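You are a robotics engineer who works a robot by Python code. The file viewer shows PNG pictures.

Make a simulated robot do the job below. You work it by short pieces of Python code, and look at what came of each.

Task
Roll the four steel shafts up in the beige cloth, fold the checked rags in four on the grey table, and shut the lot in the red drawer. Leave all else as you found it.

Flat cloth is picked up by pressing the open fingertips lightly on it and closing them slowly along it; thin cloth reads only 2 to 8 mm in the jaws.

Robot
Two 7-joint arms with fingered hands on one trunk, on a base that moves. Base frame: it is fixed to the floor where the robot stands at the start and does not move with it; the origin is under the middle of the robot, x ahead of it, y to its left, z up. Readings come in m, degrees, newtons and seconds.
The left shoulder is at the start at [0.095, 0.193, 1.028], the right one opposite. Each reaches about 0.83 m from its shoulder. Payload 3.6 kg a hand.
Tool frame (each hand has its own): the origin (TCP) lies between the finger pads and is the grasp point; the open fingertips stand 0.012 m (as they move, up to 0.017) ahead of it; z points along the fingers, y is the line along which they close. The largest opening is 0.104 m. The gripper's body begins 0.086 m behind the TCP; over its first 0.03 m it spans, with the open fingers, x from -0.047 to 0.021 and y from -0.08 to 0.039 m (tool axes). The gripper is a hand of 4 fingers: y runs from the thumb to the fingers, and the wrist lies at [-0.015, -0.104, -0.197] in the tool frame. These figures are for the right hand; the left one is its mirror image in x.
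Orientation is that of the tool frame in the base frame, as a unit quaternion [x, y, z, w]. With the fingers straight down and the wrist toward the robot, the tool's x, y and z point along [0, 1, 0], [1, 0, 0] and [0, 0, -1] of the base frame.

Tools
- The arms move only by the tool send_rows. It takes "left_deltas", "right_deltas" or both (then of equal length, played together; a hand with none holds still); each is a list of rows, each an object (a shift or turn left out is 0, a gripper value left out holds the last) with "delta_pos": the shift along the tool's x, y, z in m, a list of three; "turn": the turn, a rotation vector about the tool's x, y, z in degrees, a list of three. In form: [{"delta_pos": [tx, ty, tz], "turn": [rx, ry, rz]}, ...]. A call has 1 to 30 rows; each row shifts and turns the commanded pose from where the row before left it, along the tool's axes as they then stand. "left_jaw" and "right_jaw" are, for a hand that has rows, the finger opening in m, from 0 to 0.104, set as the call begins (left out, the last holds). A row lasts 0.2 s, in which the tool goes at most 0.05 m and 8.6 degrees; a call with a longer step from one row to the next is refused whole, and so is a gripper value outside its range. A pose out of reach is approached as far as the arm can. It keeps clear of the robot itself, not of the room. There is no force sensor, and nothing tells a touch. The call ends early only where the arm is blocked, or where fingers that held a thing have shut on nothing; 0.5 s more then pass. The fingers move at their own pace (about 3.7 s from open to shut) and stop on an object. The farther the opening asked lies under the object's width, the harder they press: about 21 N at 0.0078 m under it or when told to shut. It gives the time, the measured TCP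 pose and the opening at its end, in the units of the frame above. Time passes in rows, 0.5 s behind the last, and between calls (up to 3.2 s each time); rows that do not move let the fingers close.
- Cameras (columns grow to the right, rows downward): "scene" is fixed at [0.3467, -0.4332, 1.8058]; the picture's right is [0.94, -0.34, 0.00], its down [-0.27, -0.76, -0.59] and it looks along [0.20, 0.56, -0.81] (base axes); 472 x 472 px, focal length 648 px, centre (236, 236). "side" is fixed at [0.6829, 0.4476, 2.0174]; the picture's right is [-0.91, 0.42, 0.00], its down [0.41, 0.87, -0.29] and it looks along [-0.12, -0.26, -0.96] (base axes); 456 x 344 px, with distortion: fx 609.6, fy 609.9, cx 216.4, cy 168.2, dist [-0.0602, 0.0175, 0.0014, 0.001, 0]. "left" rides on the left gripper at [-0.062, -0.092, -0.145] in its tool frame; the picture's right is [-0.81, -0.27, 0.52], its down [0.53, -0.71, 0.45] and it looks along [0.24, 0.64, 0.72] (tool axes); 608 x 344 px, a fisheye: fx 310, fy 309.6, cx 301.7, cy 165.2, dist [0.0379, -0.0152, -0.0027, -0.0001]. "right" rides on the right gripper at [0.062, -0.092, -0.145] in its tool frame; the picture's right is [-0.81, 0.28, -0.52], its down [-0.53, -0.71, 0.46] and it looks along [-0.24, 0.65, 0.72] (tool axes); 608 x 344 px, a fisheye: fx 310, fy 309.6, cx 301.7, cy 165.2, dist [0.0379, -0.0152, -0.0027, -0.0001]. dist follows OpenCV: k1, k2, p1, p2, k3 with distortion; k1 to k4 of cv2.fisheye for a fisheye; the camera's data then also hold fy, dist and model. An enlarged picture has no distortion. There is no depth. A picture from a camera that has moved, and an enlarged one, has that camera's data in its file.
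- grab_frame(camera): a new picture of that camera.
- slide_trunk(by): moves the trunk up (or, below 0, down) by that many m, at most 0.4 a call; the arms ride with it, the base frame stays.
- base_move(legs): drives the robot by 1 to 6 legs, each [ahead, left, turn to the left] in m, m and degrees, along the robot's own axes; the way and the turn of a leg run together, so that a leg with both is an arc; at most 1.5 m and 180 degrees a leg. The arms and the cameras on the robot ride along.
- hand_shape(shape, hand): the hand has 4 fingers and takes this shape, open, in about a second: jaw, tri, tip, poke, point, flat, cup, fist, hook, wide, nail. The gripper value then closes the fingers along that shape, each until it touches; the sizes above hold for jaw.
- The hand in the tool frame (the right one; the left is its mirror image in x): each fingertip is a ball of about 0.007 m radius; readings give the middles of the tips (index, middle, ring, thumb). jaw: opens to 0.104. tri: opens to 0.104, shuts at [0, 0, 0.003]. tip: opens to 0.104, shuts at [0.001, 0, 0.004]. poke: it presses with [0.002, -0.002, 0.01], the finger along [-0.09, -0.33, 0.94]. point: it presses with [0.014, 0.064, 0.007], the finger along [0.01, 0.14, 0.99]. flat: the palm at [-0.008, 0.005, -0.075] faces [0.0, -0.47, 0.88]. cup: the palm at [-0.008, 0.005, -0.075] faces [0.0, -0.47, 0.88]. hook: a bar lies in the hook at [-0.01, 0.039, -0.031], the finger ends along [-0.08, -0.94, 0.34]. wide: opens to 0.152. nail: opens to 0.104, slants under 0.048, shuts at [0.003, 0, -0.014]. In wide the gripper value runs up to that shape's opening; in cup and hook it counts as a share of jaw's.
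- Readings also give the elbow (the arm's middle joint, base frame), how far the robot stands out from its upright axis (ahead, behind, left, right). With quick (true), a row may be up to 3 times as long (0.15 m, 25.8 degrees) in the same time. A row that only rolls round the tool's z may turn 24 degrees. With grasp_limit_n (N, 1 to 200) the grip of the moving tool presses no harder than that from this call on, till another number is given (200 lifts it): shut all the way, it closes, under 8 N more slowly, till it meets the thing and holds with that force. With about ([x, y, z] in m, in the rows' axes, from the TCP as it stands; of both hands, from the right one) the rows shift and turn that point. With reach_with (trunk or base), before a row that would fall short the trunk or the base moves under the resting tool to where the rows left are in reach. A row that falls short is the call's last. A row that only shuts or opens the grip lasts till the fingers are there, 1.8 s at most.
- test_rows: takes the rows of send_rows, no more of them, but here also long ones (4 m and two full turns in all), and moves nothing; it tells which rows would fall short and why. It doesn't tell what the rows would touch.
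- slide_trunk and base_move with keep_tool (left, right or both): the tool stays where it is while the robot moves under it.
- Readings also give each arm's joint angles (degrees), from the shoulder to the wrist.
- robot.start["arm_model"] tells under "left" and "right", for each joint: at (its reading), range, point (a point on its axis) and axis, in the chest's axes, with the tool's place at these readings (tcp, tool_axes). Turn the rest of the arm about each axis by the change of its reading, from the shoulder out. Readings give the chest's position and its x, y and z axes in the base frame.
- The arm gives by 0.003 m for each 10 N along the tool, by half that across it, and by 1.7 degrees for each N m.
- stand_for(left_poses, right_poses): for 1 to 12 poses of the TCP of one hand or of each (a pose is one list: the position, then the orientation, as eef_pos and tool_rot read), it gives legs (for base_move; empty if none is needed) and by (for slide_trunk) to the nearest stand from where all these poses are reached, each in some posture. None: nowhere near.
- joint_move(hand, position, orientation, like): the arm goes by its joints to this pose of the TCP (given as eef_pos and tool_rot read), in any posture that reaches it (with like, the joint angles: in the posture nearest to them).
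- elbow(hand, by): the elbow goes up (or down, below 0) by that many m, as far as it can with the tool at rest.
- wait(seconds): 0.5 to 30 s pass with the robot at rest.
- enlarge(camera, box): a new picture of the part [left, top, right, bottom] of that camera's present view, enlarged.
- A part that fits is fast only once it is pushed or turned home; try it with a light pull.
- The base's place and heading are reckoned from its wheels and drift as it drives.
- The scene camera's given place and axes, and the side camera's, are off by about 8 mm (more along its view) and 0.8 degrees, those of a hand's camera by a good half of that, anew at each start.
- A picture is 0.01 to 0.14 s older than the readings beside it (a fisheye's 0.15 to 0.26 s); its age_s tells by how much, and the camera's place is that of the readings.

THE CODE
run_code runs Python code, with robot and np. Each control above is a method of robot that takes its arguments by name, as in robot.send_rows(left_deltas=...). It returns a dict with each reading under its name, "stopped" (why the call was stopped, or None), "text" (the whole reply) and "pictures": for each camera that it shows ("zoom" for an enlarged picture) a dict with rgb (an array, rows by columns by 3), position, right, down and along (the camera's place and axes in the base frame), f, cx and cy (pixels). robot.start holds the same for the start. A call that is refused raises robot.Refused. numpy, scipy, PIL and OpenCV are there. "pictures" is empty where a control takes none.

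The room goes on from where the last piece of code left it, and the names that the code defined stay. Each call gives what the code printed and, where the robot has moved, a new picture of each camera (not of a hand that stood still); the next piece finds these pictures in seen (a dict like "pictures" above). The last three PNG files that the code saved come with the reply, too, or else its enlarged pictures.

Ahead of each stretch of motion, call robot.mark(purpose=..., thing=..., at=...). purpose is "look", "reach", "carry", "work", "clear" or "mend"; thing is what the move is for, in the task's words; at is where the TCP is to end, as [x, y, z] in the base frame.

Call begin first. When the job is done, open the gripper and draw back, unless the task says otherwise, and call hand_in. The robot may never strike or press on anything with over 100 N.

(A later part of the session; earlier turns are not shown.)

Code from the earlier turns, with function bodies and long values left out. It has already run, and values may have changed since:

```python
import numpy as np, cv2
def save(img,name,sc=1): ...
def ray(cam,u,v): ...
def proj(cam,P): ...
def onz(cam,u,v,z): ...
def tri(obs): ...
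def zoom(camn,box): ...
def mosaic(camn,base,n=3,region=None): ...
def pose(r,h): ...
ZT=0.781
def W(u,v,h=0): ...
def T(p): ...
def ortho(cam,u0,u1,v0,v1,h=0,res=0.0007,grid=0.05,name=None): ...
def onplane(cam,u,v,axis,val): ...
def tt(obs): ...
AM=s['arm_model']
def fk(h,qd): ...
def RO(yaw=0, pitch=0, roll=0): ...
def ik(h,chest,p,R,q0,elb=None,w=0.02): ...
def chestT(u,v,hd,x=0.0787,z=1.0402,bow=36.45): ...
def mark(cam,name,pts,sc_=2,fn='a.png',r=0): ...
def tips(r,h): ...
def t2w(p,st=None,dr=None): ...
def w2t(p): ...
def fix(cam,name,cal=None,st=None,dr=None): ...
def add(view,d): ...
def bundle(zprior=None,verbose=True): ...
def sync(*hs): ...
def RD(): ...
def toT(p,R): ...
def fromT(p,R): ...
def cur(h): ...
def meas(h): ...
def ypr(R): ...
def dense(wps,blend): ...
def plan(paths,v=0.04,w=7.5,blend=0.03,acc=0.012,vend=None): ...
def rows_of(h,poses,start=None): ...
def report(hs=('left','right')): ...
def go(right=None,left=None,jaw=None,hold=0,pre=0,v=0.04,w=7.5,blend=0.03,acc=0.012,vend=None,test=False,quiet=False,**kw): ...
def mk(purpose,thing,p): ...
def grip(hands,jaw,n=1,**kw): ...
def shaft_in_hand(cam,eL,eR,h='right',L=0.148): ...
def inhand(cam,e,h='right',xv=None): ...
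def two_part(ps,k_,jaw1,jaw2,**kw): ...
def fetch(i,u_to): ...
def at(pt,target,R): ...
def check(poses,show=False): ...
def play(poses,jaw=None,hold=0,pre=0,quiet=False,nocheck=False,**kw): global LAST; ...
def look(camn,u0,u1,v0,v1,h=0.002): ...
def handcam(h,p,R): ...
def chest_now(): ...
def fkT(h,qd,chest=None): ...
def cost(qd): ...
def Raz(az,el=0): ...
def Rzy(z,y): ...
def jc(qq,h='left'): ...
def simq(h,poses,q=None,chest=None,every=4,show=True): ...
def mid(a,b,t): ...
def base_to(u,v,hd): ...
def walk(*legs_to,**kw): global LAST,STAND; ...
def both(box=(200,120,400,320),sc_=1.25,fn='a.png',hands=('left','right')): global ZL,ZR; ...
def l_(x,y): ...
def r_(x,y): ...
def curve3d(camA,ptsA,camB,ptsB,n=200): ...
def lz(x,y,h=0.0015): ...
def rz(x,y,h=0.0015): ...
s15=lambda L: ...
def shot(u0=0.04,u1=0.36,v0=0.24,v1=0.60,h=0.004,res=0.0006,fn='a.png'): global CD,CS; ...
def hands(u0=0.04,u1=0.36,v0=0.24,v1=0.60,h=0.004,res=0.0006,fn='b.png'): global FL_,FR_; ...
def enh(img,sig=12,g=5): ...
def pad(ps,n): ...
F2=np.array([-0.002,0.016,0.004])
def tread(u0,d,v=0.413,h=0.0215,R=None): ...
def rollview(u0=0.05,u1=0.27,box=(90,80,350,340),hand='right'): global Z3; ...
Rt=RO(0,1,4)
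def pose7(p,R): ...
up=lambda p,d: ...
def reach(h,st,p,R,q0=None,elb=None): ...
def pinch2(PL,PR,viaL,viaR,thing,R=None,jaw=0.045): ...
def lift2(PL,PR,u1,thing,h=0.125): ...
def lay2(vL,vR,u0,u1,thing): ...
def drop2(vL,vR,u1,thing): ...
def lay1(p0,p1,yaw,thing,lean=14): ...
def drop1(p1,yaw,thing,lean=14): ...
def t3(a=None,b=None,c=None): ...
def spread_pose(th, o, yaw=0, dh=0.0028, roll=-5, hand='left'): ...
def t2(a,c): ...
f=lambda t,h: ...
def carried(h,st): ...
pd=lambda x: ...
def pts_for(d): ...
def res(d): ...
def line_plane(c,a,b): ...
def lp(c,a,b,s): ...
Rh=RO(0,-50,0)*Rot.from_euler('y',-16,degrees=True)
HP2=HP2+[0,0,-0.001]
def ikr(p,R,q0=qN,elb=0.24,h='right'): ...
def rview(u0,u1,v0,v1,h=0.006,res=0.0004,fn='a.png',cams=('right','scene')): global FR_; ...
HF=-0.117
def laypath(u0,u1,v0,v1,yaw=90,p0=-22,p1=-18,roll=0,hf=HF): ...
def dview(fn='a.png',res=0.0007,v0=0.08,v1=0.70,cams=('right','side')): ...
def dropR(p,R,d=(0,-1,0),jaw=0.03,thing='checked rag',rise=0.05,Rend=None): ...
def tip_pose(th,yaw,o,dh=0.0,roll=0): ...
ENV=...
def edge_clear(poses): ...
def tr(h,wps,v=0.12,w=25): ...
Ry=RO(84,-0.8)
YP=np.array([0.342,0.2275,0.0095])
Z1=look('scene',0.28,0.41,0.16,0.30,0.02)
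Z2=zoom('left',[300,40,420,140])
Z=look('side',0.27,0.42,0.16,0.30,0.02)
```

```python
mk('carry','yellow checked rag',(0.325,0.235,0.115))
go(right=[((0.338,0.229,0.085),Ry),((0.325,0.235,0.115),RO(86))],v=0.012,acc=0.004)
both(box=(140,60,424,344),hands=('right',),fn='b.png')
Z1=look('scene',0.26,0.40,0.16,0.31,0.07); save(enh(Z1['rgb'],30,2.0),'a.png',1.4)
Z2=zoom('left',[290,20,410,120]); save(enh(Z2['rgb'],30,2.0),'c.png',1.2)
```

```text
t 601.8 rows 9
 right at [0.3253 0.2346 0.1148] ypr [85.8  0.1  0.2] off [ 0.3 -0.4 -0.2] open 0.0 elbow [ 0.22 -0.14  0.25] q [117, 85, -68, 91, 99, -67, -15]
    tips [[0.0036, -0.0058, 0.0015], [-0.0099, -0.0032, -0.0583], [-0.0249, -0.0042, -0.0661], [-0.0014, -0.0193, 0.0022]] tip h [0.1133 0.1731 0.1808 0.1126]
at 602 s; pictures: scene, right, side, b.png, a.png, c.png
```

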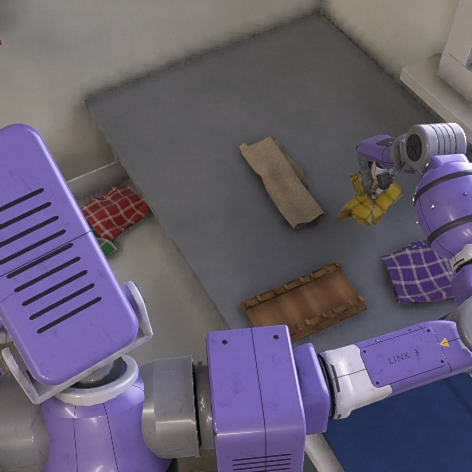

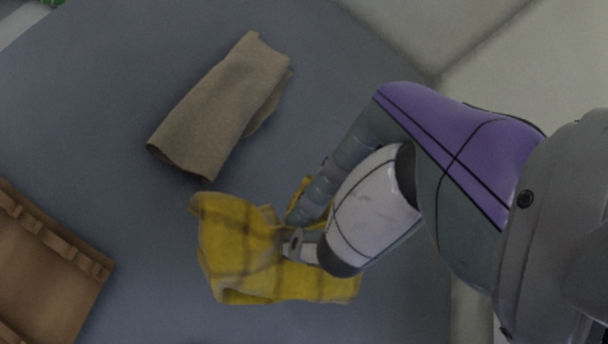

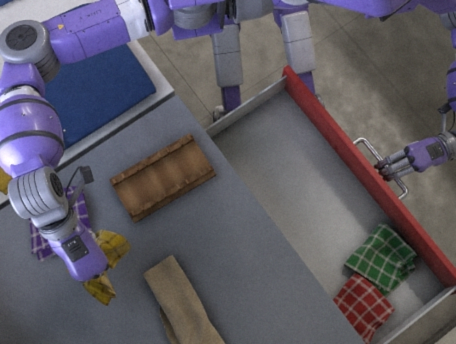

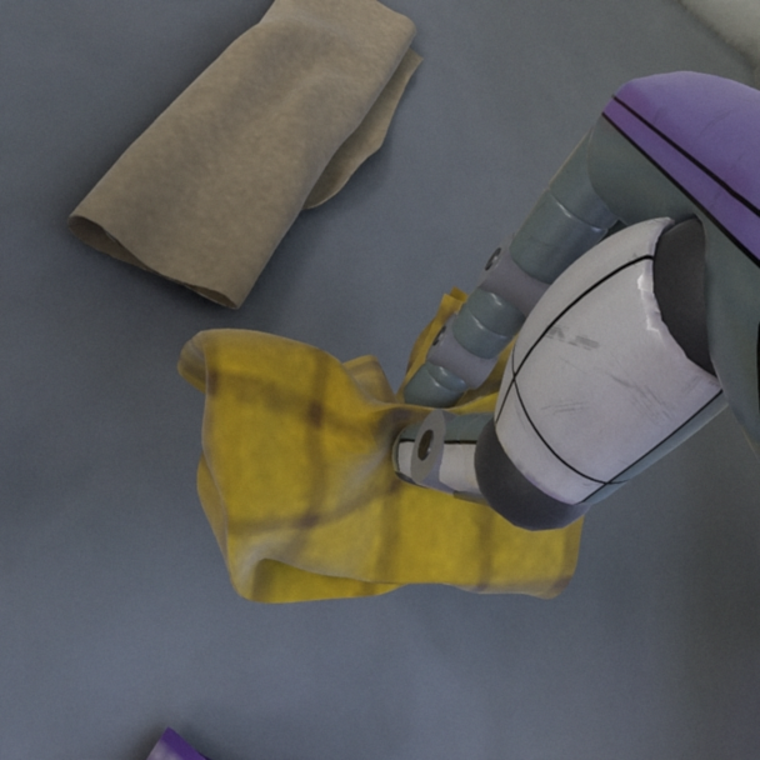

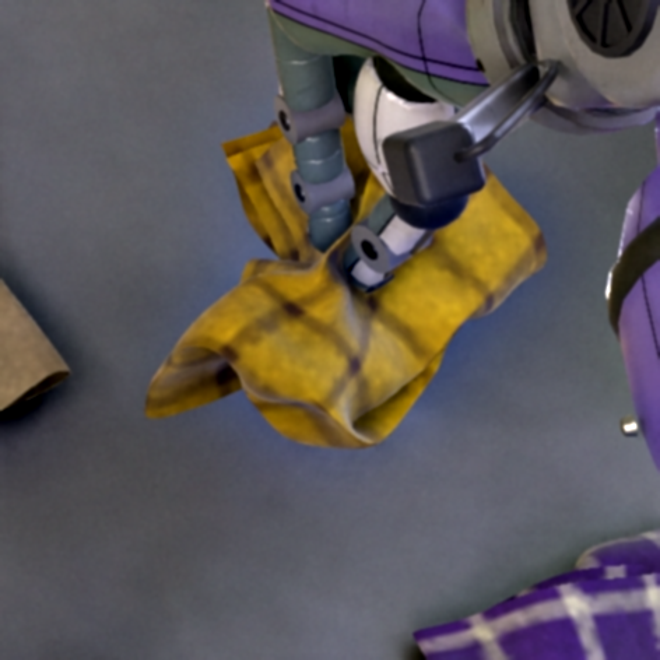

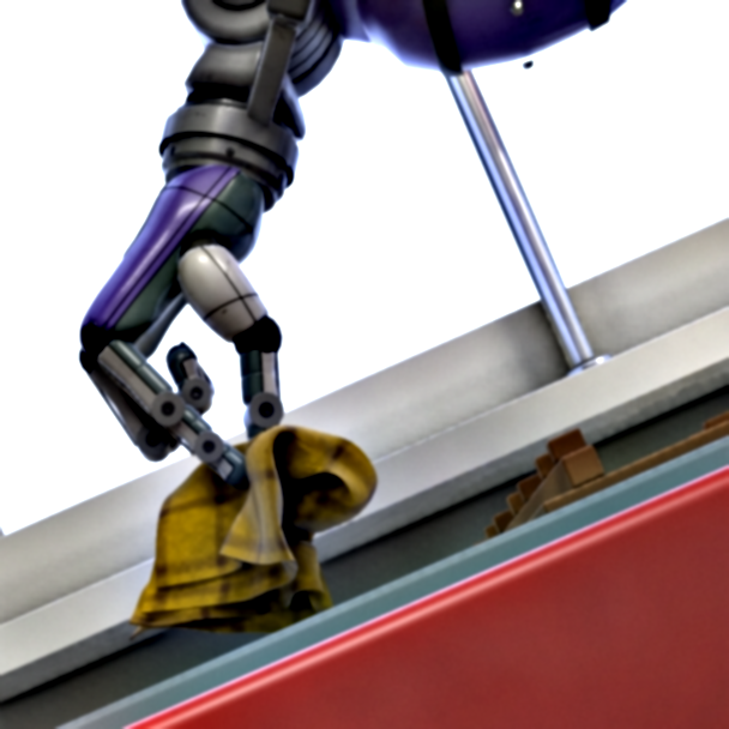

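```python
import inspect
report()
print(F2,HF,HP2,ypr(Rh),ypr(Rt))
sc=robot.grab_frame(camera='scene')['pictures']['scene']; sd=robot.grab_frame(camera='side')['pictures']['side']
lf=robot.grab_frame(camera='left')['pictures']['left']; rt=robot.grab_frame(camera='right')['pictures']['right']
im=np.zeros((472+344,608*2,3),np.uint8); im[:472,:472]=sc['rgb']; im[:344,608:608+456]=sd['rgb']; im[472:,:608]=lf['rgb']; im[472:,608:]=rt['rgb']
save(im,'a.png')
dview('b.png',cams=('side',))
```

```text
 left at [-0.2954  0.3827 -0.0847] ypr [ -0.2 -50.1 -15.7] off [ 0.9 -0.9 -2.9] open 0.0013 elbow [-0.64  0.21  0.04] q [32, 50, -13, 93, 141, -67, -94]
    tips [[-0.0064, 0.0083, 0.0033], [0.0108, 0.0036, 0.0015], [0.0271, 0.0012, -0.0009], [0.0011, -0.0026, 0.001]] tip h [-0.0793 -0.0847 -0.0879 -0.0875]
 right at [0.3253 0.2346 0.1148] ypr [85.8  0.1  0.2] off [ 0.3 -0.4 -0.2] open 0.0 elbow [ 0.22 -0.14  0.25] q [117, 85, -68, 91, 99, -67, -15]
    tips [[0.0036, -0.0058, 0.0015], [-0.0099, -0.0032, -0.0583], [-0.0249, -0.0042, -0.0661], [-0.0014, -0.0193, 0.0022]] tip h [0.1133 0.1731 0.1808 0.1126]
[-0.002  0.016  0.004] -0.117 [-0.0294  0.3835 -0.0804] [ -0. -50. -16.] [-0.  1.  4.]
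at 602 s; pictures: a.png, b.png
```

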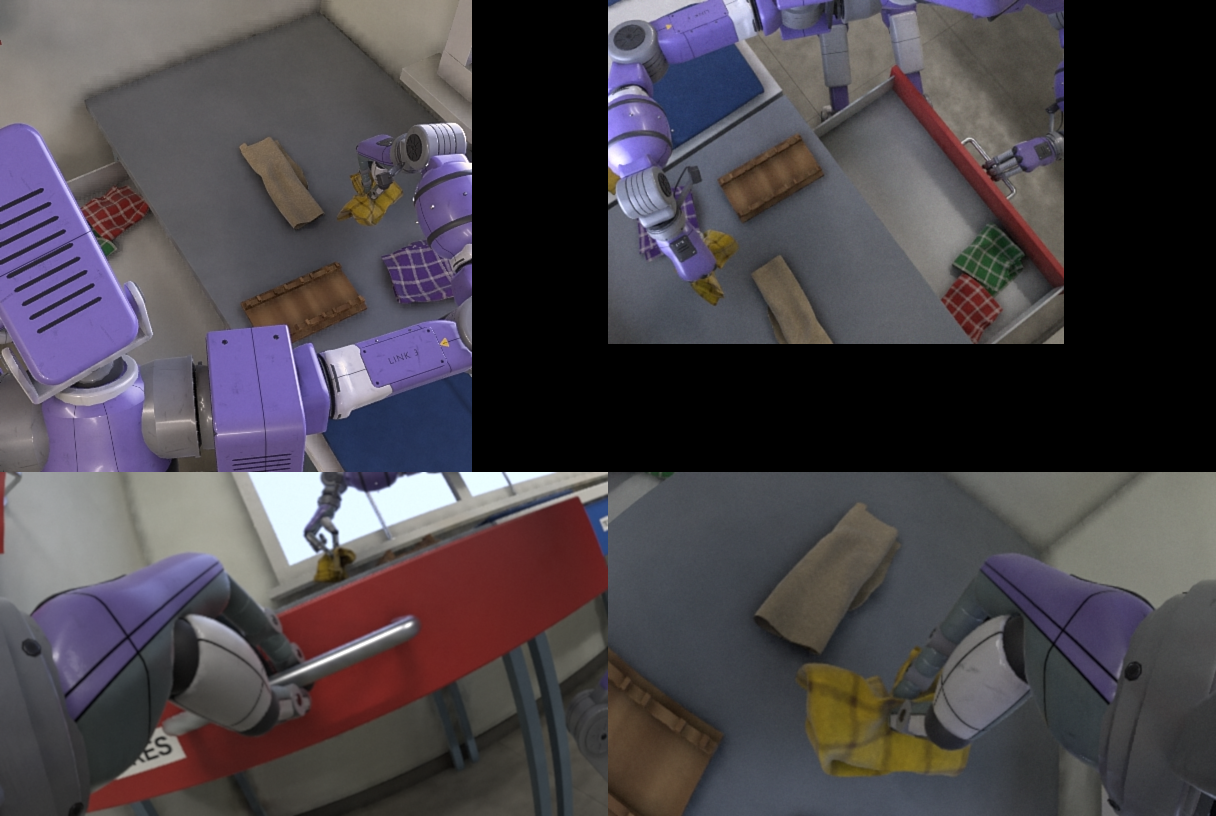

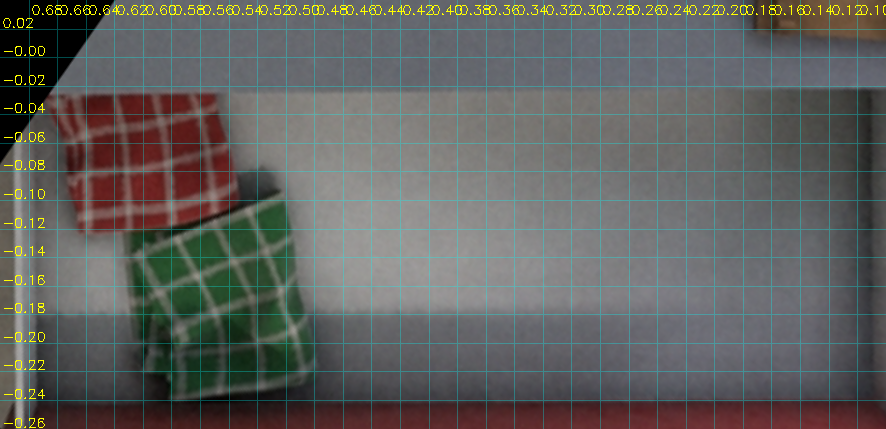

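```python
ZL=zoom('left',[270,10,410,150]); ZS=zoom('scene',[320,140,430,250]); ZR=zoom('right',[170,140,390,330])
save(np.hstack([cv2.resize(z['rgb'],(600,600)) for z in (ZL,ZS,ZR)]),'a.png')
print([z['rgb'].shape for z in (ZL,ZS,ZR)])
```

```text
[(608, 608, 3), (472, 472, 3), (608, 608, 3)]
at 602 s; pictures: a.png
```

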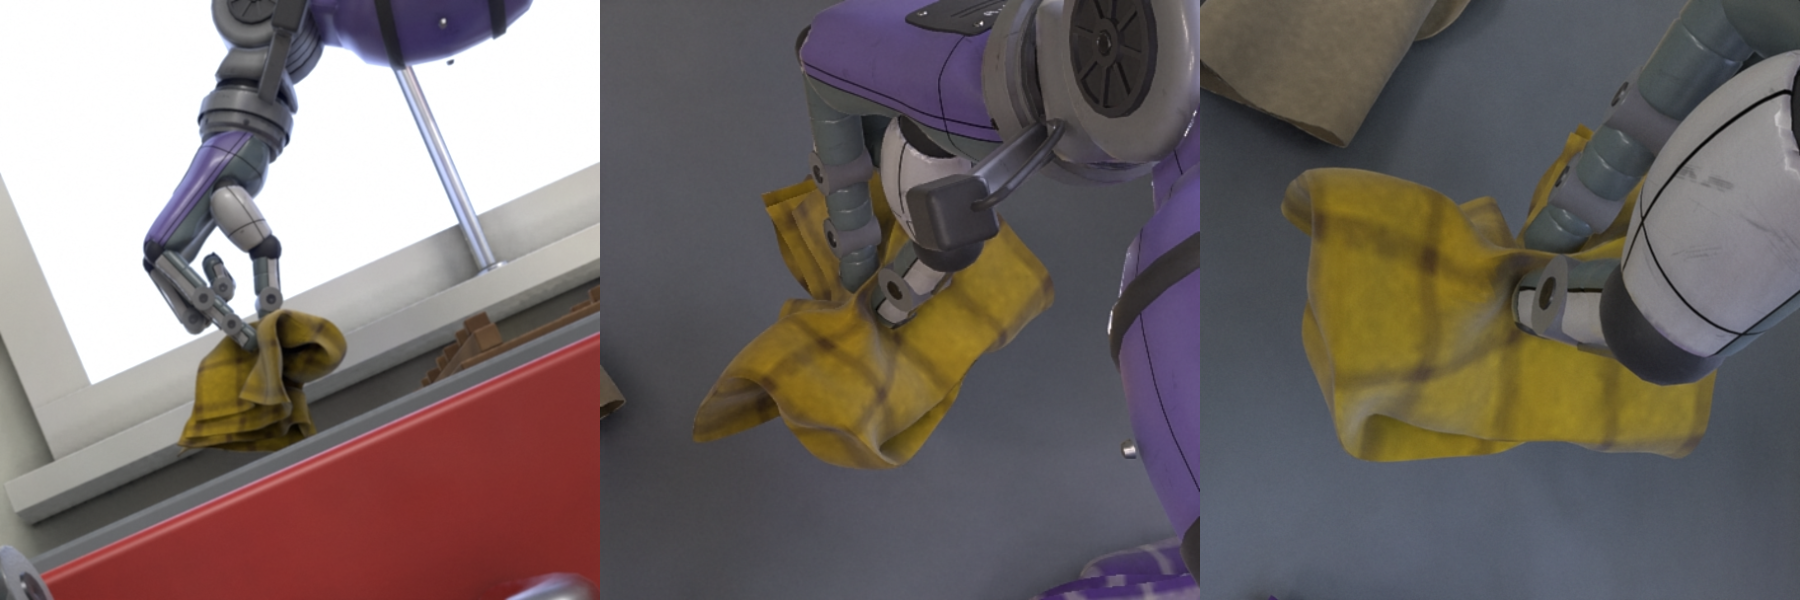

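```python
wl=[((0.10,0.34,0.12),RO(88)),((-0.12,0.455,0.105),RO(90)),((-0.172,0.475,HF+0.105),RO(90))]
wl2=[((-0.172,0.468,HF+0.078),RO(90)),((-0.172,0.447,HF+0.06),RO(90)),((-0.172,0.424,HF+0.04),RO(90)),((-0.172,0.416,HF+0.0165),RO(90))]
print(tr('right',wl+wl2))
ps=plan({'right':wl+wl2},0.03,7.5,0.04,0.008)['right']
_=simq('right',[ (W(*p),R) for p,R in ps] if False else [fromT(p,R) for p,R in ps],every=3)
```

```text
every row is in reach
right 0 [170.  40.  -0.  18.  10. -44. -70.] tcp [0.82 0.2  0.9 ] elbow [0.16 0.01 0.44] wrist [0.37 0.04 0.63] err 0.3699
right 3 [170.  37.  -0.  20.  10. -48. -66.] tcp [0.76 0.21 0.9 ] elbow [0.15 0.02 0.44] wrist [0.35 0.05 0.65] err 0.3364
right 6 [170.  34.  -0.  24.  11. -54. -61.] tcp [0.68 0.24 0.9 ] elbow [0.14 0.03 0.45] wrist [0.33 0.06 0.67] err 0.2947
right 9 [170.  31.  -0.  27.  12. -61. -55.] tcp [0.59 0.26 0.9 ] elbow [0.13 0.04 0.45] wrist [0.3  0.07 0.69] err 0.2602
right 12 [170.  27.  -0.  30.  14. -68. -48.] tcp [0.51 0.29 0.9 ] elbow [0.12 0.05 0.46] wrist [0.26 0.08 0.71] err 0.2312
right 15 [170.  24.  -0.  33.  17. -74. -41.] tcp [0.42 0.32 0.89] elbow [0.1  0.07 0.47] wrist [0.23 0.1  0.72] err 0.2082
right 18 [170.  20.  -0.  34.  19. -81. -35.] tcp [0.34 0.34 0.86] elbow [0.09 0.08 0.47] wrist [0.2  0.11 0.74] err 0.1821
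right 21 [170.  19.  -0.  32.  19. -92. -34.] tcp [0.31 0.35 0.78] elbow [0.09 0.08 0.47] wrist [0.2  0.13 0.73] err 0.1436
right 24 [ 170.   22.   -0.   32.   19. -103.  -37.] tcp [0.31 0.31 0.71] elbow [0.1  0.07 0.47] wrist [0.22 0.11 0.73] err 0.1147
right 27 [ 170.   23.   -0.   32.   18. -108.  -39.] tcp [0.31 0.3  0.68] elbow [0.1  0.07 0.47] wrist [0.23 0.11 0.72] err 0.1023
at 602 s; pictures: scene, side
```

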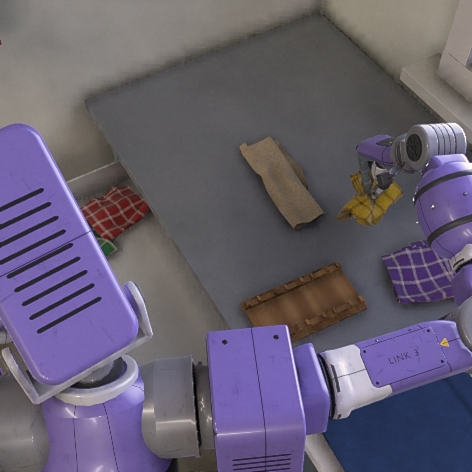

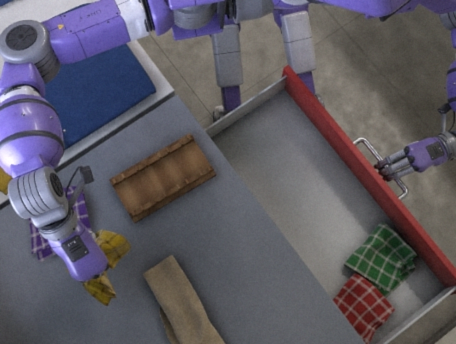

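```python
_=simq('right',ps,every=3)
print(edge_clear(ps))
```

```text
right 0 [112.  85. -62.  92.  98. -67. -14.] tcp [0.32 0.24 0.12] elbow [ 0.22 -0.13  0.25] wrist [0.33 0.13 0.31] err 0.0
right 3 [102.  82. -51. 102.  91. -68.  -2.] tcp [0.26 0.26 0.12] elbow [ 0.22 -0.12  0.24] wrist [0.27 0.16 0.31] err 0.0
right 6 [102.  74. -48. 113.  81. -73.  15.] tcp [0.18 0.3  0.12] elbow [ 0.22 -0.08  0.22] wrist [0.19 0.2  0.32] err 0.0
right 9 [107.  62. -53. 119.  73. -80.  30.] tcp [0.1  0.34 0.12] elbow [ 0.22 -0.01  0.21] wrist [0.11 0.23 0.32] err 0.0
right 12 [113.  49. -61. 119.  66. -83.  42.] tcp [0.02 0.38 0.11] elbow [0.2  0.06 0.21] wrist [0.04 0.28 0.31] err 0.0
right 15 [118.  34. -69. 114.  61. -85.  52.] tcp [-0.06  0.42  0.11] elbow [0.16 0.13 0.22] wrist [-0.04  0.32  0.31] err 0.0
right 18 [119.  21. -76. 106.  55. -83.  58.] tcp [-0.13  0.46  0.08] elbow [0.11 0.19 0.22] wrist [-0.11  0.35  0.28] err 0.0
right 21 [111.  15. -81. 101.  44. -78.  61.] tcp [-0.17  0.47  0.  ] elbow [0.08 0.2  0.17] wrist [-0.15  0.37  0.2 ] err 0.0
right 24 [100.  17. -84. 107.  32. -78.  64.] tcp [-0.17  0.43 -0.07] elbow [0.09 0.17 0.11] wrist [-0.16  0.33  0.13] err 0.0
right 27 [ 93.  19. -82. 108.  26. -78.  63.] tcp [-0.17  0.42 -0.1 ] elbow [0.08 0.15 0.08] wrist [-0.16  0.31  0.1 ] err 0.0
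[0.165 0.165 0.166 0.166 0.167 0.168 0.168 0.169 0.169 0.169 0.168 0.167 0.165 0.163 0.161 0.16  0.164 0.167 0.16  0.148 0.14  0.137 0.136 0.129
 0.125 0.123 0.123 0.123]
at 602 s; pictures: none, as the robot has not moved
```

```python
mk('carry','yellow checked rag',wl[-1][0]); go(right=wl,v=0.028,acc=0.006,blend=0.06)
ZR=zoom('right',[130,60,410,340]); save(ZR['rgb'],'a.png')
```

```text
t 607.8 rows 27
 right at [-0.1725  0.4749 -0.0122] ypr [89.7 -0.1 -0. ] off [-0.5 -0.1 -0.2] open 0.0 elbow [0.09 0.19 0.18] q [114, 14, -87, 100, 44, -75, 65]
    tips [[0.0036, -0.0058, 0.0015], [-0.0099, -0.0032, -0.0583], [-0.0249, -0.0042, -0.0661], [-0.0014, -0.0193, 0.0022]] tip h [-0.0137  0.0461  0.0539 -0.0144]
at 608 s; pictures: scene, right, side, a.png
```

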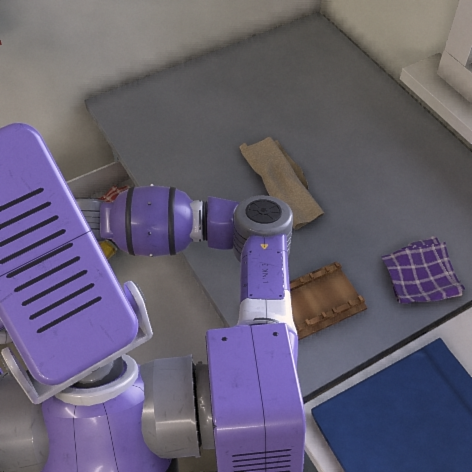

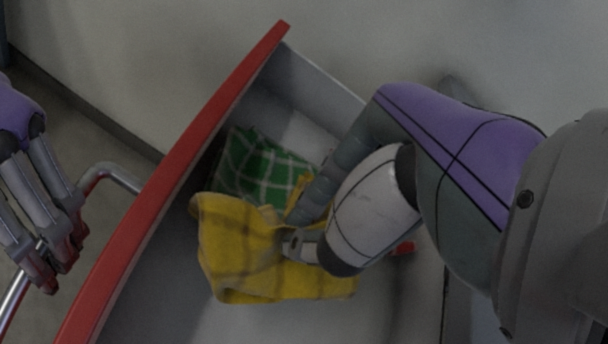

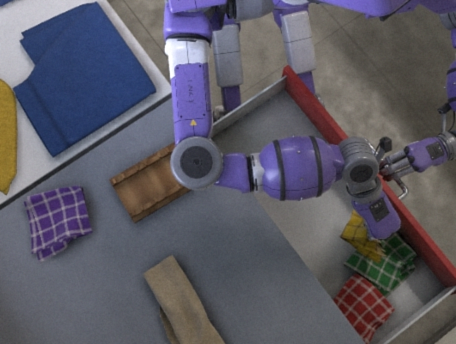

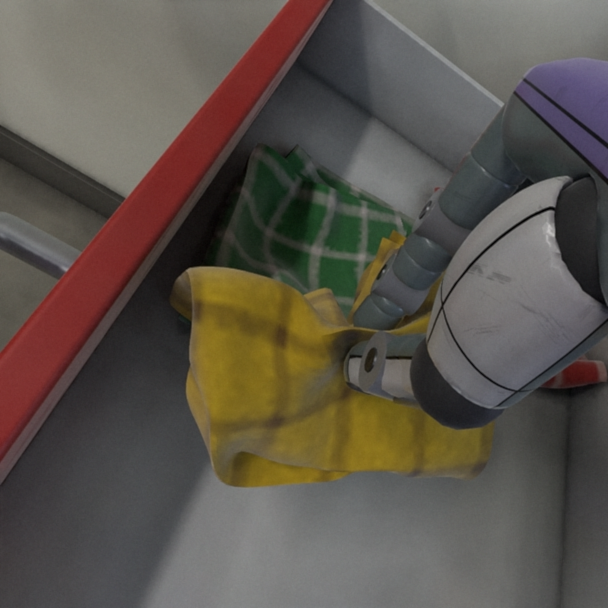

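```python
FRz=fix(ZR,'right')
for nm,px in dict(lc=(172,295),lc2=(190,270),bl=(222,485),br=(485,475),rr=(495,425),far=(398,235)).items():
    print(nm,[np.round(T(onz(FRz,*px,ZT+h))[:2],3).tolist() for h in(0.0,-0.015,-0.04,-0.07)])
LAST=robot.elbow(hand='right',by=0.06); report(['right']); print(LAST['stopped'])
```

```text
lc [[-0.234, 0.44], [-0.233, 0.447], [-0.233, 0.458], [-0.232, 0.472]]
lc2 [[-0.233, 0.448], [-0.233, 0.456], [-0.232, 0.469], [-0.232, 0.484]]
bl [[-0.203, 0.407], [-0.199, 0.41], [-0.193, 0.415], [-0.185, 0.421]]
br [[-0.132, 0.438], [-0.12, 0.444], [-0.101, 0.455], [-0.078, 0.468]]
rr [[-0.131, 0.454], [-0.119, 0.462], [-0.1, 0.476], [-0.076, 0.492]]
far [[-0.182, 0.497], [-0.176, 0.51], [-0.166, 0.532], [-0.153, 0.558]]
 right at [-0.1723  0.475  -0.012 ] ypr [89.7 -0.2 -0.1] off [-0.3 -0.   0. ] open 0.0 elbow [0.09 0.2  0.24] q [127, 13, -102, 100, 52, -65, 75]
    tips [[0.0036, -0.0058, 0.0015], [-0.0099, -0.0032, -0.0583], [-0.0249, -0.0042, -0.0661], [-0.0014, -0.0193, 0.0022]] tip h [-0.0135  0.0463  0.0541 -0.0143]
None
at 610 s; pictures: scene, side
```

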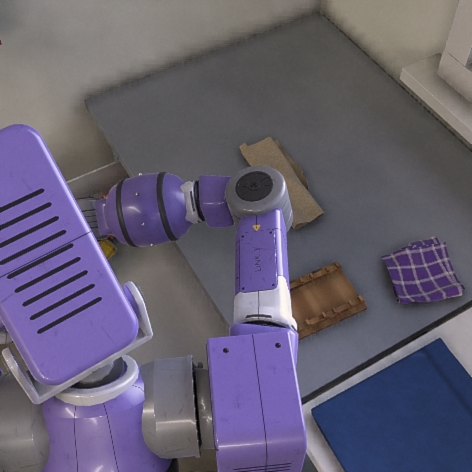

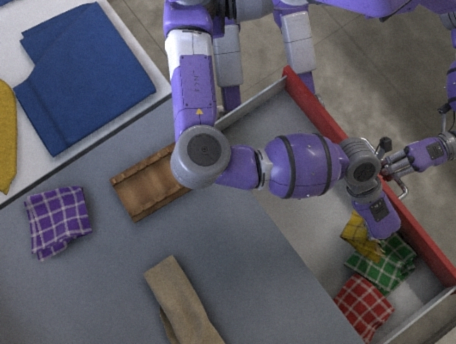

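```python
wl2=[((-0.169,0.450,HF+0.078),RO(90)),((-0.168,0.427,HF+0.055),RO(90)),((-0.168,0.411,HF+0.035),RO(90)),((-0.168,0.405,HF+0.0165),RO(90))]
mk('carry','yellow checked rag',wl2[-1][0]); go(right=wl2,v=0.014,acc=0.004,vend=0.002,blend=0.02)
ZR=zoom('right',[130,60,410,340]); save(ZR['rgb'],'a.png')
rview(-0.26,-0.06,0.30,0.54,HF+0.005,0.0004,'b.png',cams=('right','side'))
```

```text
t 613.5 rows 14
 right at [-0.168   0.4053 -0.0994] ypr [89.7 -0.2 -0.1] off [-0.   0.3  1.1] open 0.0 elbow [0.11 0.18 0.19] q [117, 18, -109, 111, 34, -66, 87]
    tips [[0.0036, -0.0058, 0.0015], [-0.0099, -0.0032, -0.0583], [-0.0249, -0.0042, -0.0661], [-0.0014, -0.0193, 0.0022]] tip h [-0.1009 -0.0411 -0.0333 -0.1017]
at 614 s; pictures: scene, right, side, a.png, b.png
```

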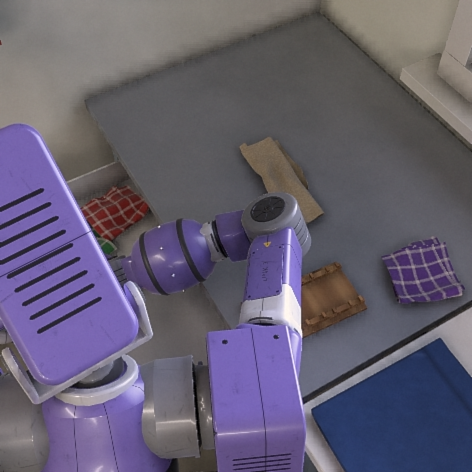

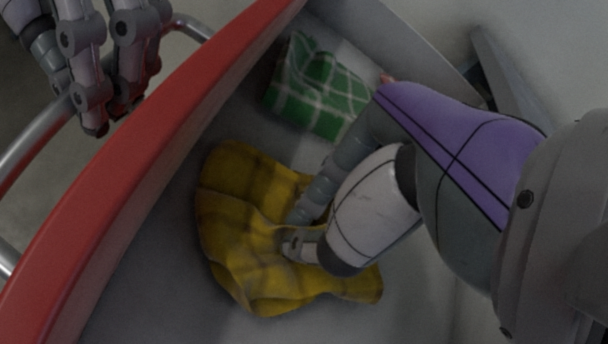

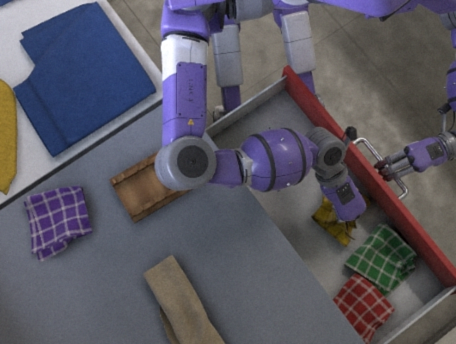

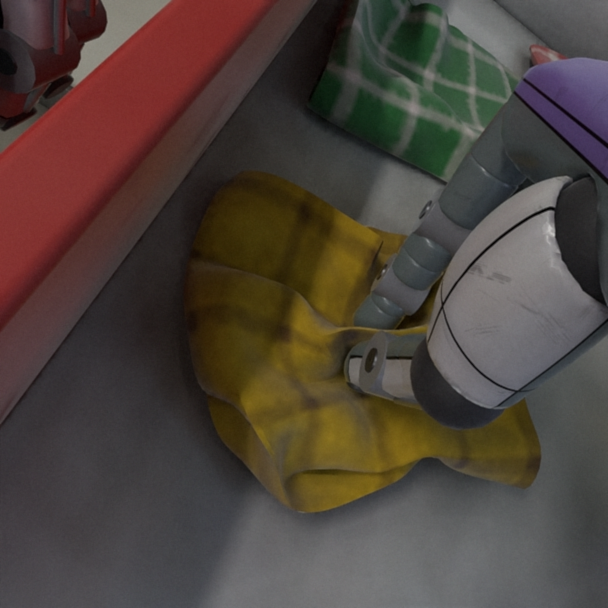

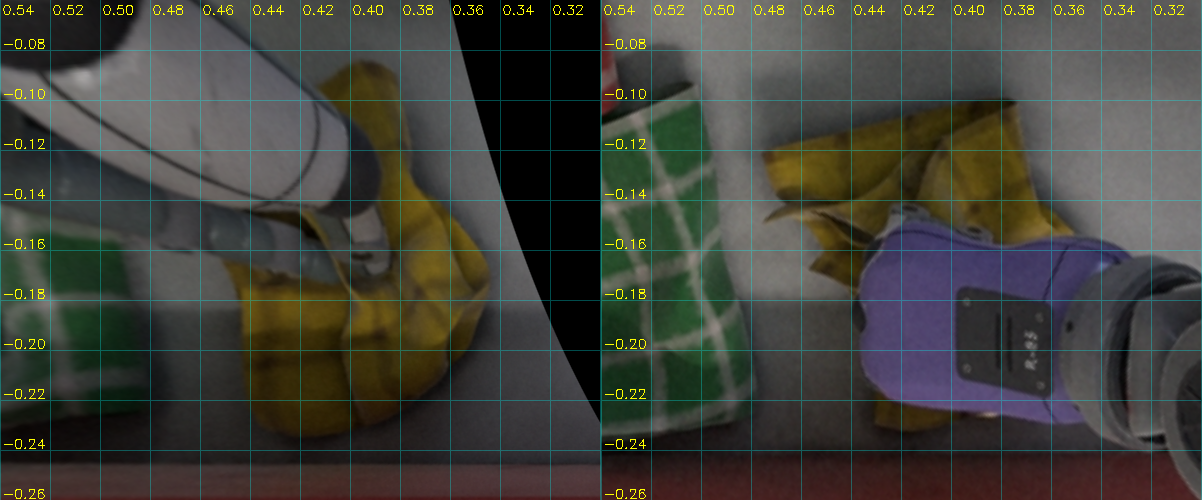

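```python
p=np.array([-0.168,0.403,HF+0.0143])
mk('work','yellow checked rag',p); go(right=[(p,RO(90))],jaw=0.06,v=0.0006,acc=0.001,hold=7)
ZR=zoom('right',[130,60,410,340]); save(ZR['rgb'],'a.png')
rview(-0.26,-0.06,0.30,0.54,HF+0.005,0.0004,'b.png',cams=('right','side'))
```

```text
t 617.6 rows 13
 right at [-0.1685  0.403  -0.1023] ypr [89.7 -0.1 -0. ] off [-0.5  0.   0.4] open 0.0606 elbow [0.11 0.18 0.19] q [117, 18, -109, 111, 34, -67, 88]
    tips [[-0.0001, 0.0366, 0.0043], [-0.0088, -0.0039, -0.0463], [-0.0241, -0.0065, -0.0541], [0.0003, -0.0392, 0.0034]] tip h [-0.1065 -0.056  -0.0482 -0.1058]
at 618 s; pictures: scene, right, side, a.png, b.png
```

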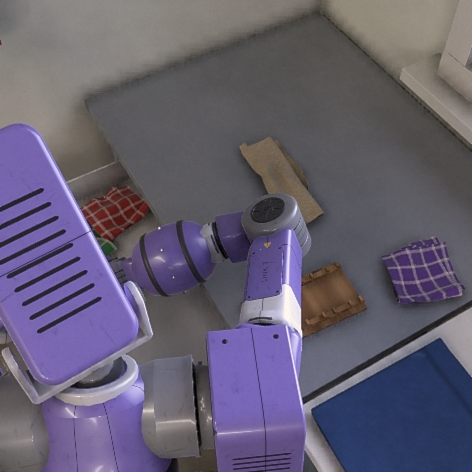

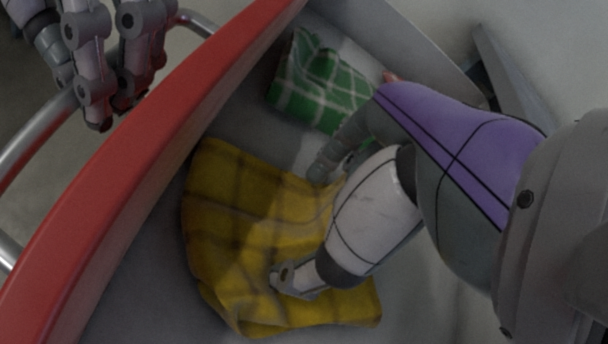

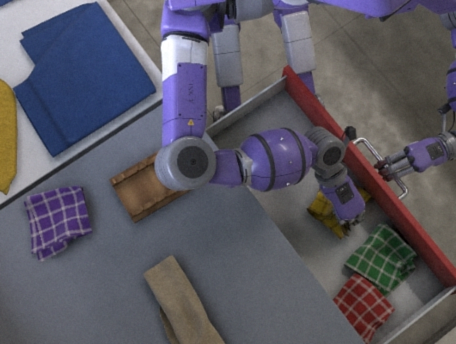

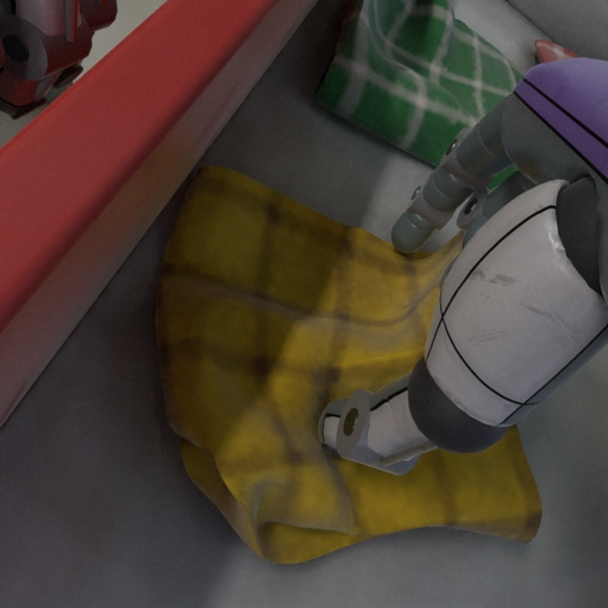

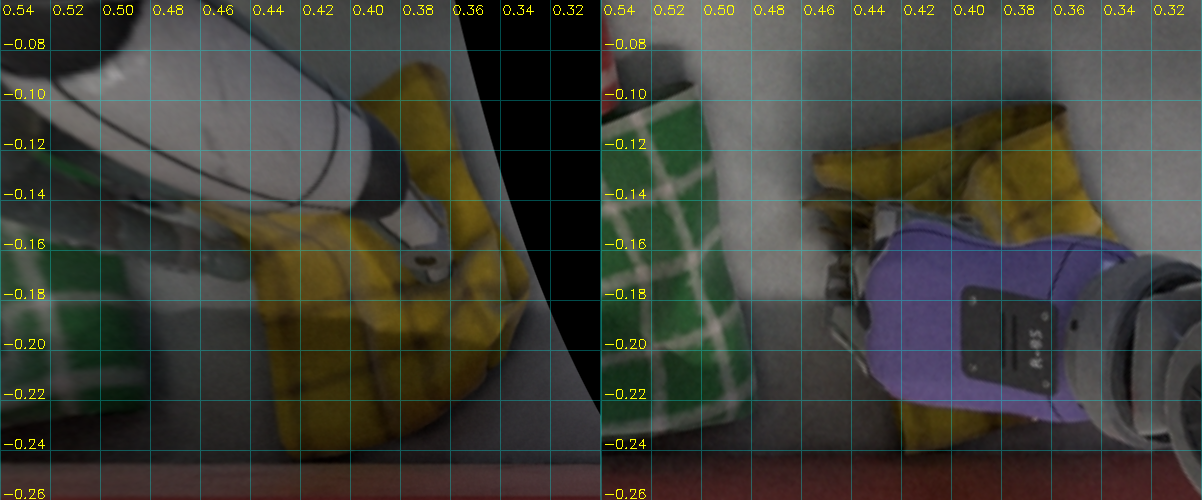

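```python
wl=[((-0.168,0.40,HF+0.05),RO(90)),((-0.15,0.33,0.02),RO(86))]
mk('clear','yellow checked rag',wl[-1][0]); go(right=wl,v=0.028,acc=0.006,blend=0.04)
rview(-0.26,-0.06,0.30,0.54,HF+0.005,0.0004,'b.png',cams=('right','side'))
```

```text
t 620.1 rows 10
 right at [-0.1502  0.3297  0.02  ] ypr [85.8 -0.2  0.2] off [-0.2 -0.3  0. ] open 0.0601 elbow [0.15 0.15 0.26] q [131, 27, -101, 135, 49, -82, 94]
    tips [[-0.0001, 0.0366, 0.0043], [-0.0088, -0.0039, -0.0463], [-0.0241, -0.0065, -0.0541], [0.0007, -0.0386, 0.0026]] tip h [0.0159 0.0662 0.074  0.0172]
at 620 s; pictures: scene, right, side, b.png
```

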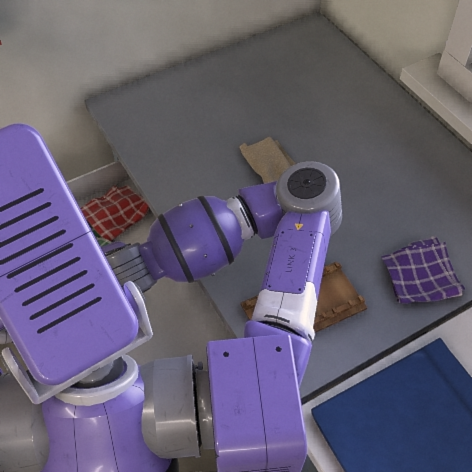

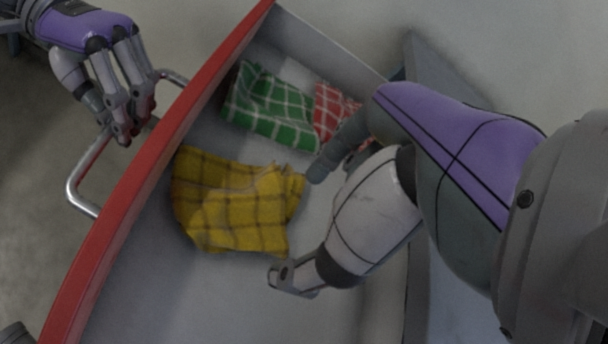

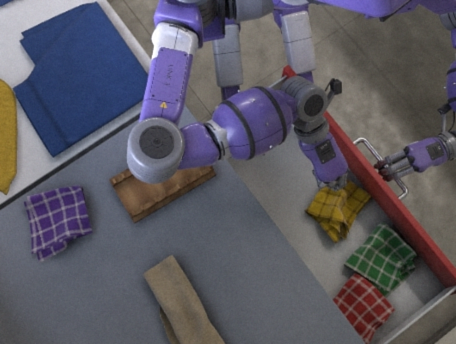

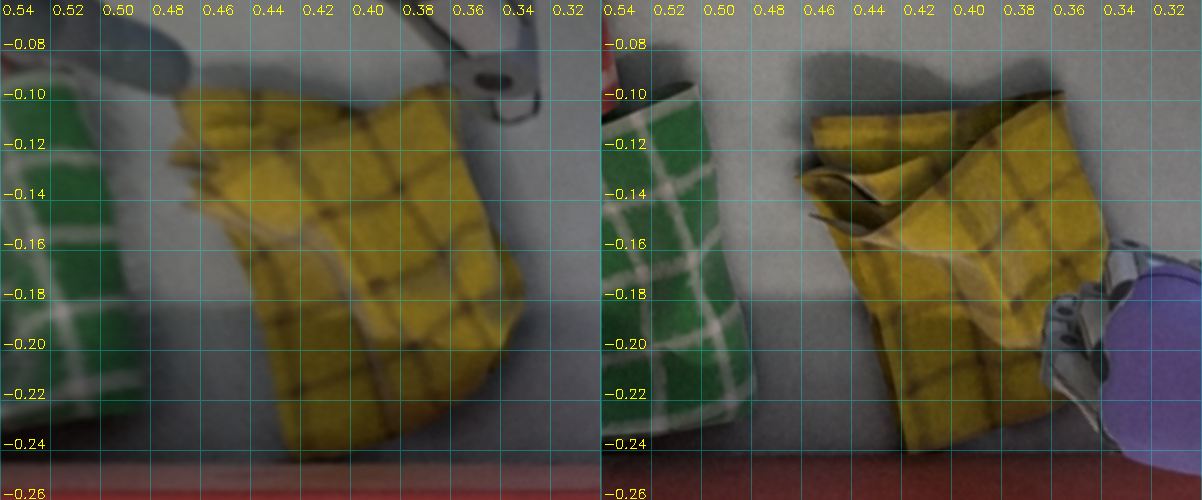

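```python
ZR=zoom('right',[160,120,320,280]); ZS=zoom('side',[295,170,380,255])
save(np.hstack([cv2.resize(z['rgb'],(800,800),interpolation=cv2.INTER_CUBIC) for z in (ZR,ZS)]),'a.png')
print(ZR['rgb'].shape,ZS['rgb'].shape)
```

```text
(608, 608, 3) (347, 456, 3)
at 620 s; pictures: a.png
```

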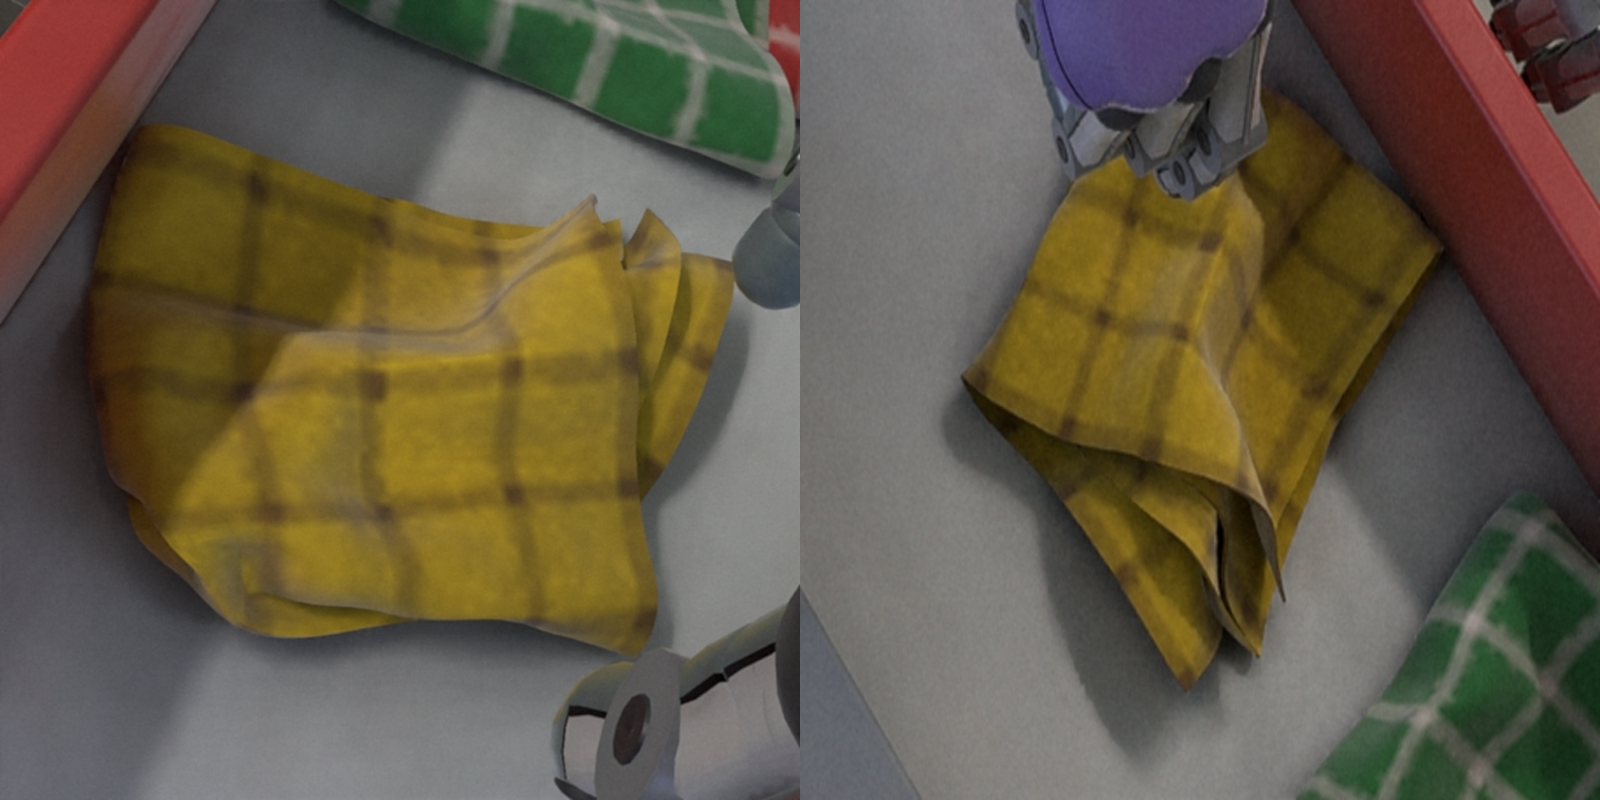

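```python
fr=fix(ZR,'right'); fs=fix(ZS,'side')
def pr(a,b): 
    return tt([(fr,a[0]*608/800,a[1]*608/800),(fs,b[0]*456/800,b[1]*347/800)])
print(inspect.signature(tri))
for nm,(a,b) in dict(A=((140,127),(642,245)),B=((640,655),(163,377)),C1=((592,197),(483,600)),C2=((648,210),(460,655)),C4=((735,262),(388,690)),
   g1=((515,492),(302,317)),g2=((512,368),(385,332)),g3=((380,515),(330,222)),g4=((375,383),(412,243)),g5=((255,185),(573,298)),e1=((630,490),(273,440)),e2=((632,358),(352,447))).items():
    try:
        p,e=pr(a,b); print(nm,np.round(p[:2],3),'h',round(p[2]-HF,4),e)
    except Exception as ex: print(nm,ex)
for nm,a in dict(D=(240,628),D2=(130,520),D3=(100,440),D4=(92,290),m=(410,620)).items():
    print(nm,[np.round(T(onz(fr,a[0]*.76,a[1]*.76,ZT+HF+h))[:2],3).tolist() for h in(0.003,0.012,0.022)])
```

```text
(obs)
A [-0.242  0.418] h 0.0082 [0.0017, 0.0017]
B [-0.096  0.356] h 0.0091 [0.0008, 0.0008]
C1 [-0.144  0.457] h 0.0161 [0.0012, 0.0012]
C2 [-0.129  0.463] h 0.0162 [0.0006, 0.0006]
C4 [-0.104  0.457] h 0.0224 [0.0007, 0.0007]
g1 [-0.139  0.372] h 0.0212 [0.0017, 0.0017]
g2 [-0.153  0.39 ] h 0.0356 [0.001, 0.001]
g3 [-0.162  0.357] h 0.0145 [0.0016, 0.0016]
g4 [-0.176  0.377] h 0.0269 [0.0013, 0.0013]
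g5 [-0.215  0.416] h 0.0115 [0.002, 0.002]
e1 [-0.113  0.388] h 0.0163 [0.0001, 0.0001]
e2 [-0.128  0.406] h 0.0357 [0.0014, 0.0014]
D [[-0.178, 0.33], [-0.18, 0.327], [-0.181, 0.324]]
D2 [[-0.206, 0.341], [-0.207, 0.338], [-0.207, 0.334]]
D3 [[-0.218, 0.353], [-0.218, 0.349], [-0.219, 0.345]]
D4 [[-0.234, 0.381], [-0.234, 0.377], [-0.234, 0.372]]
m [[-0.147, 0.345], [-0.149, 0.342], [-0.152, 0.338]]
at 620 s; pictures: none, as the robot has not moved
```

```python
print(np.array(AM['right']['range']).tolist())
def two(a,b,h,roll=0,pitch=0):
    a=np.array(a,float); b=np.array(b,float); d=b-a; yaw=np.degrees(np.arctan2(d[1],d[0])); c=(a+b)/2
    return (np.array([c[0],c[1],h]),RO(yaw,pitch,roll)),np.linalg.norm(d)-0.0155
(P1,o1)=two((-0.126,0.369),(-0.205,0.404),HF+0.0125)
(P2,o2)=two((-0.130,0.377),(-0.212,0.448),HF+0.0125)
print(P1[0],ypr(P1[1]),o1,P2[0],ypr(P2[1]),o2)
wl=[(up(P1[0],0.06),P1[1]),P1,P2]
print(tr('right',wl))
ps=plan({'right':wl},0.03,7.5,0.02,0.008)['right']
_=simq('right',ps,every=3); print(edge_clear(ps))
print([round((p+R.apply(ENV))[(p+R.apply(ENV))[:,2]<-0.03][:,0].min(),3) if ((p+R.apply(ENV))[:,2]<-0.03).any() else None for p,R in ps])
```

```text
[[-66.0, 170.0], [-23.0, 147.0], [-147.0, 147.0], [2.0, 144.0], [-164.0, 164.0], [-115.0, 115.0], [-172.0, 172.0]]
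[-0.1655  0.3865 -0.1045] [156.1048   0.       0.    ] 0.0709060183089118 [-0.171   0.4125 -0.1045] [139.1122   0.       0.    ] 0.09296658471621572
every row is in reach
right 0 [125.  28. -96. 135.  47. -84.  89.] tcp [-0.15  0.33  0.02] elbow [0.14 0.16 0.24] wrist [-0.14  0.23  0.22] err 0.0
right 3 [114.  32. -88. 132.  46. -77.  66.] tcp [-0.15  0.34  0.01] elbow [0.15 0.14 0.19] wrist [-0.12  0.24  0.2 ] err 0.0
right 6 [106.  33. -81. 123.  55. -65.  33.] tcp [-0.16  0.36 -0.01] elbow [0.15 0.13 0.16] wrist [-0.09  0.28  0.18] err 0.0
right 9 [101.  30. -76. 110.  72. -61.  -3.] tcp [-0.16  0.38 -0.03] elbow [0.14 0.13 0.13] wrist [-0.07  0.33  0.16] err 0.0
right 12 [ 93.  26. -75.  99.  75. -59. -24.] tcp [-0.17  0.39 -0.1 ] elbow [0.12 0.13 0.09] wrist [-0.07  0.36  0.1 ] err 0.0
right 15 [ 90.  23. -73.  99.  62. -59.  -7.] tcp [-0.17  0.41 -0.1 ] elbow [0.1  0.13 0.08] wrist [-0.08  0.36  0.09] err 0.0
right 16 [ 90.  23. -72.  99.  61. -59.  -6.] tcp [-0.17  0.41 -0.1 ] elbow [0.1  0.13 0.08] wrist [-0.08  0.36  0.09] err 0.0
[0.131 0.131 0.132 0.134 0.132 0.132 0.133 0.134 0.137 0.133 0.128 0.112 0.092 0.089 0.09  0.091 0.091]
[None, None, None, None, None, None, None, None, None, None, None, None, np.float64(-0.178), np.float64(-0.174), np.float64(-0.172), np.float64(-0.171), np.float64(-0.17)]
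at 620 s; pictures: scene, side
```

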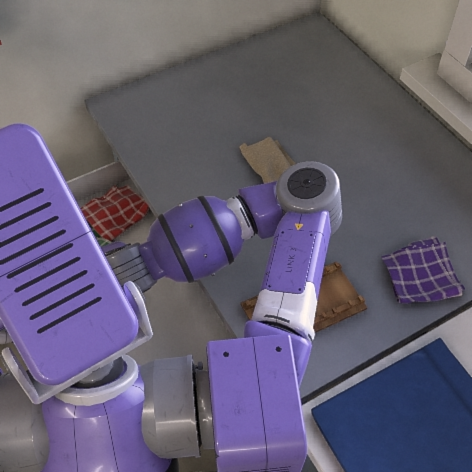

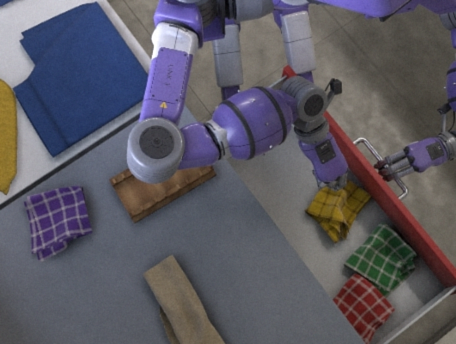

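```python
(P1,o1)=two((-0.126,0.369),(-0.205,0.404),HF+0.0138)
wl=[(up(P1[0],0.05),P1[1])]
mk('reach','yellow checked rag',P1[0]); go(right=wl,jaw=o1,v=0.03,w=8,acc=0.008)
assert T(LAST['right_elbow'])[2]>0.17
go(right=[P1],v=0.012,acc=0.004,vend=0.0015)
rview(-0.26,-0.06,0.30,0.54,HF+0.005,0.0004,'b.png',cams=('right','side'))
```

```text
t 623.2 rows 13
 right at [-0.1664  0.3862 -0.0527] ypr [156.   -0.1   0.1] off [-0.9 -0.3  0.5] open 0.0705 elbow [0.14 0.16 0.24] q [127, 25, -110, 102, 100, -35, -22]
    tips [[0.0002, 0.0424, 0.004], [-0.0088, -0.0039, -0.0463], [-0.0241, -0.0065, -0.0541], [-0.0004, -0.044, 0.004]] tip h [-0.0566 -0.0064  0.0014 -0.0568]
t 625.5 rows 10
 right at [-0.1658  0.3867 -0.1031] ypr [156.    0.    0.2] off [-0.3  0.2  0.1] open 0.0707 elbow [0.14 0.16 0.21] q [122, 24, -113, 98, 98, -31, -25]
    tips [[0.0002, 0.0424, 0.004], [-0.0088, -0.0039, -0.0463], [-0.0241, -0.0065, -0.0541], [-0.0004, -0.044, 0.004]] tip h [-0.1071 -0.0568 -0.0491 -0.1071]
at 626 s; pictures: scene, right, side, b.png
```

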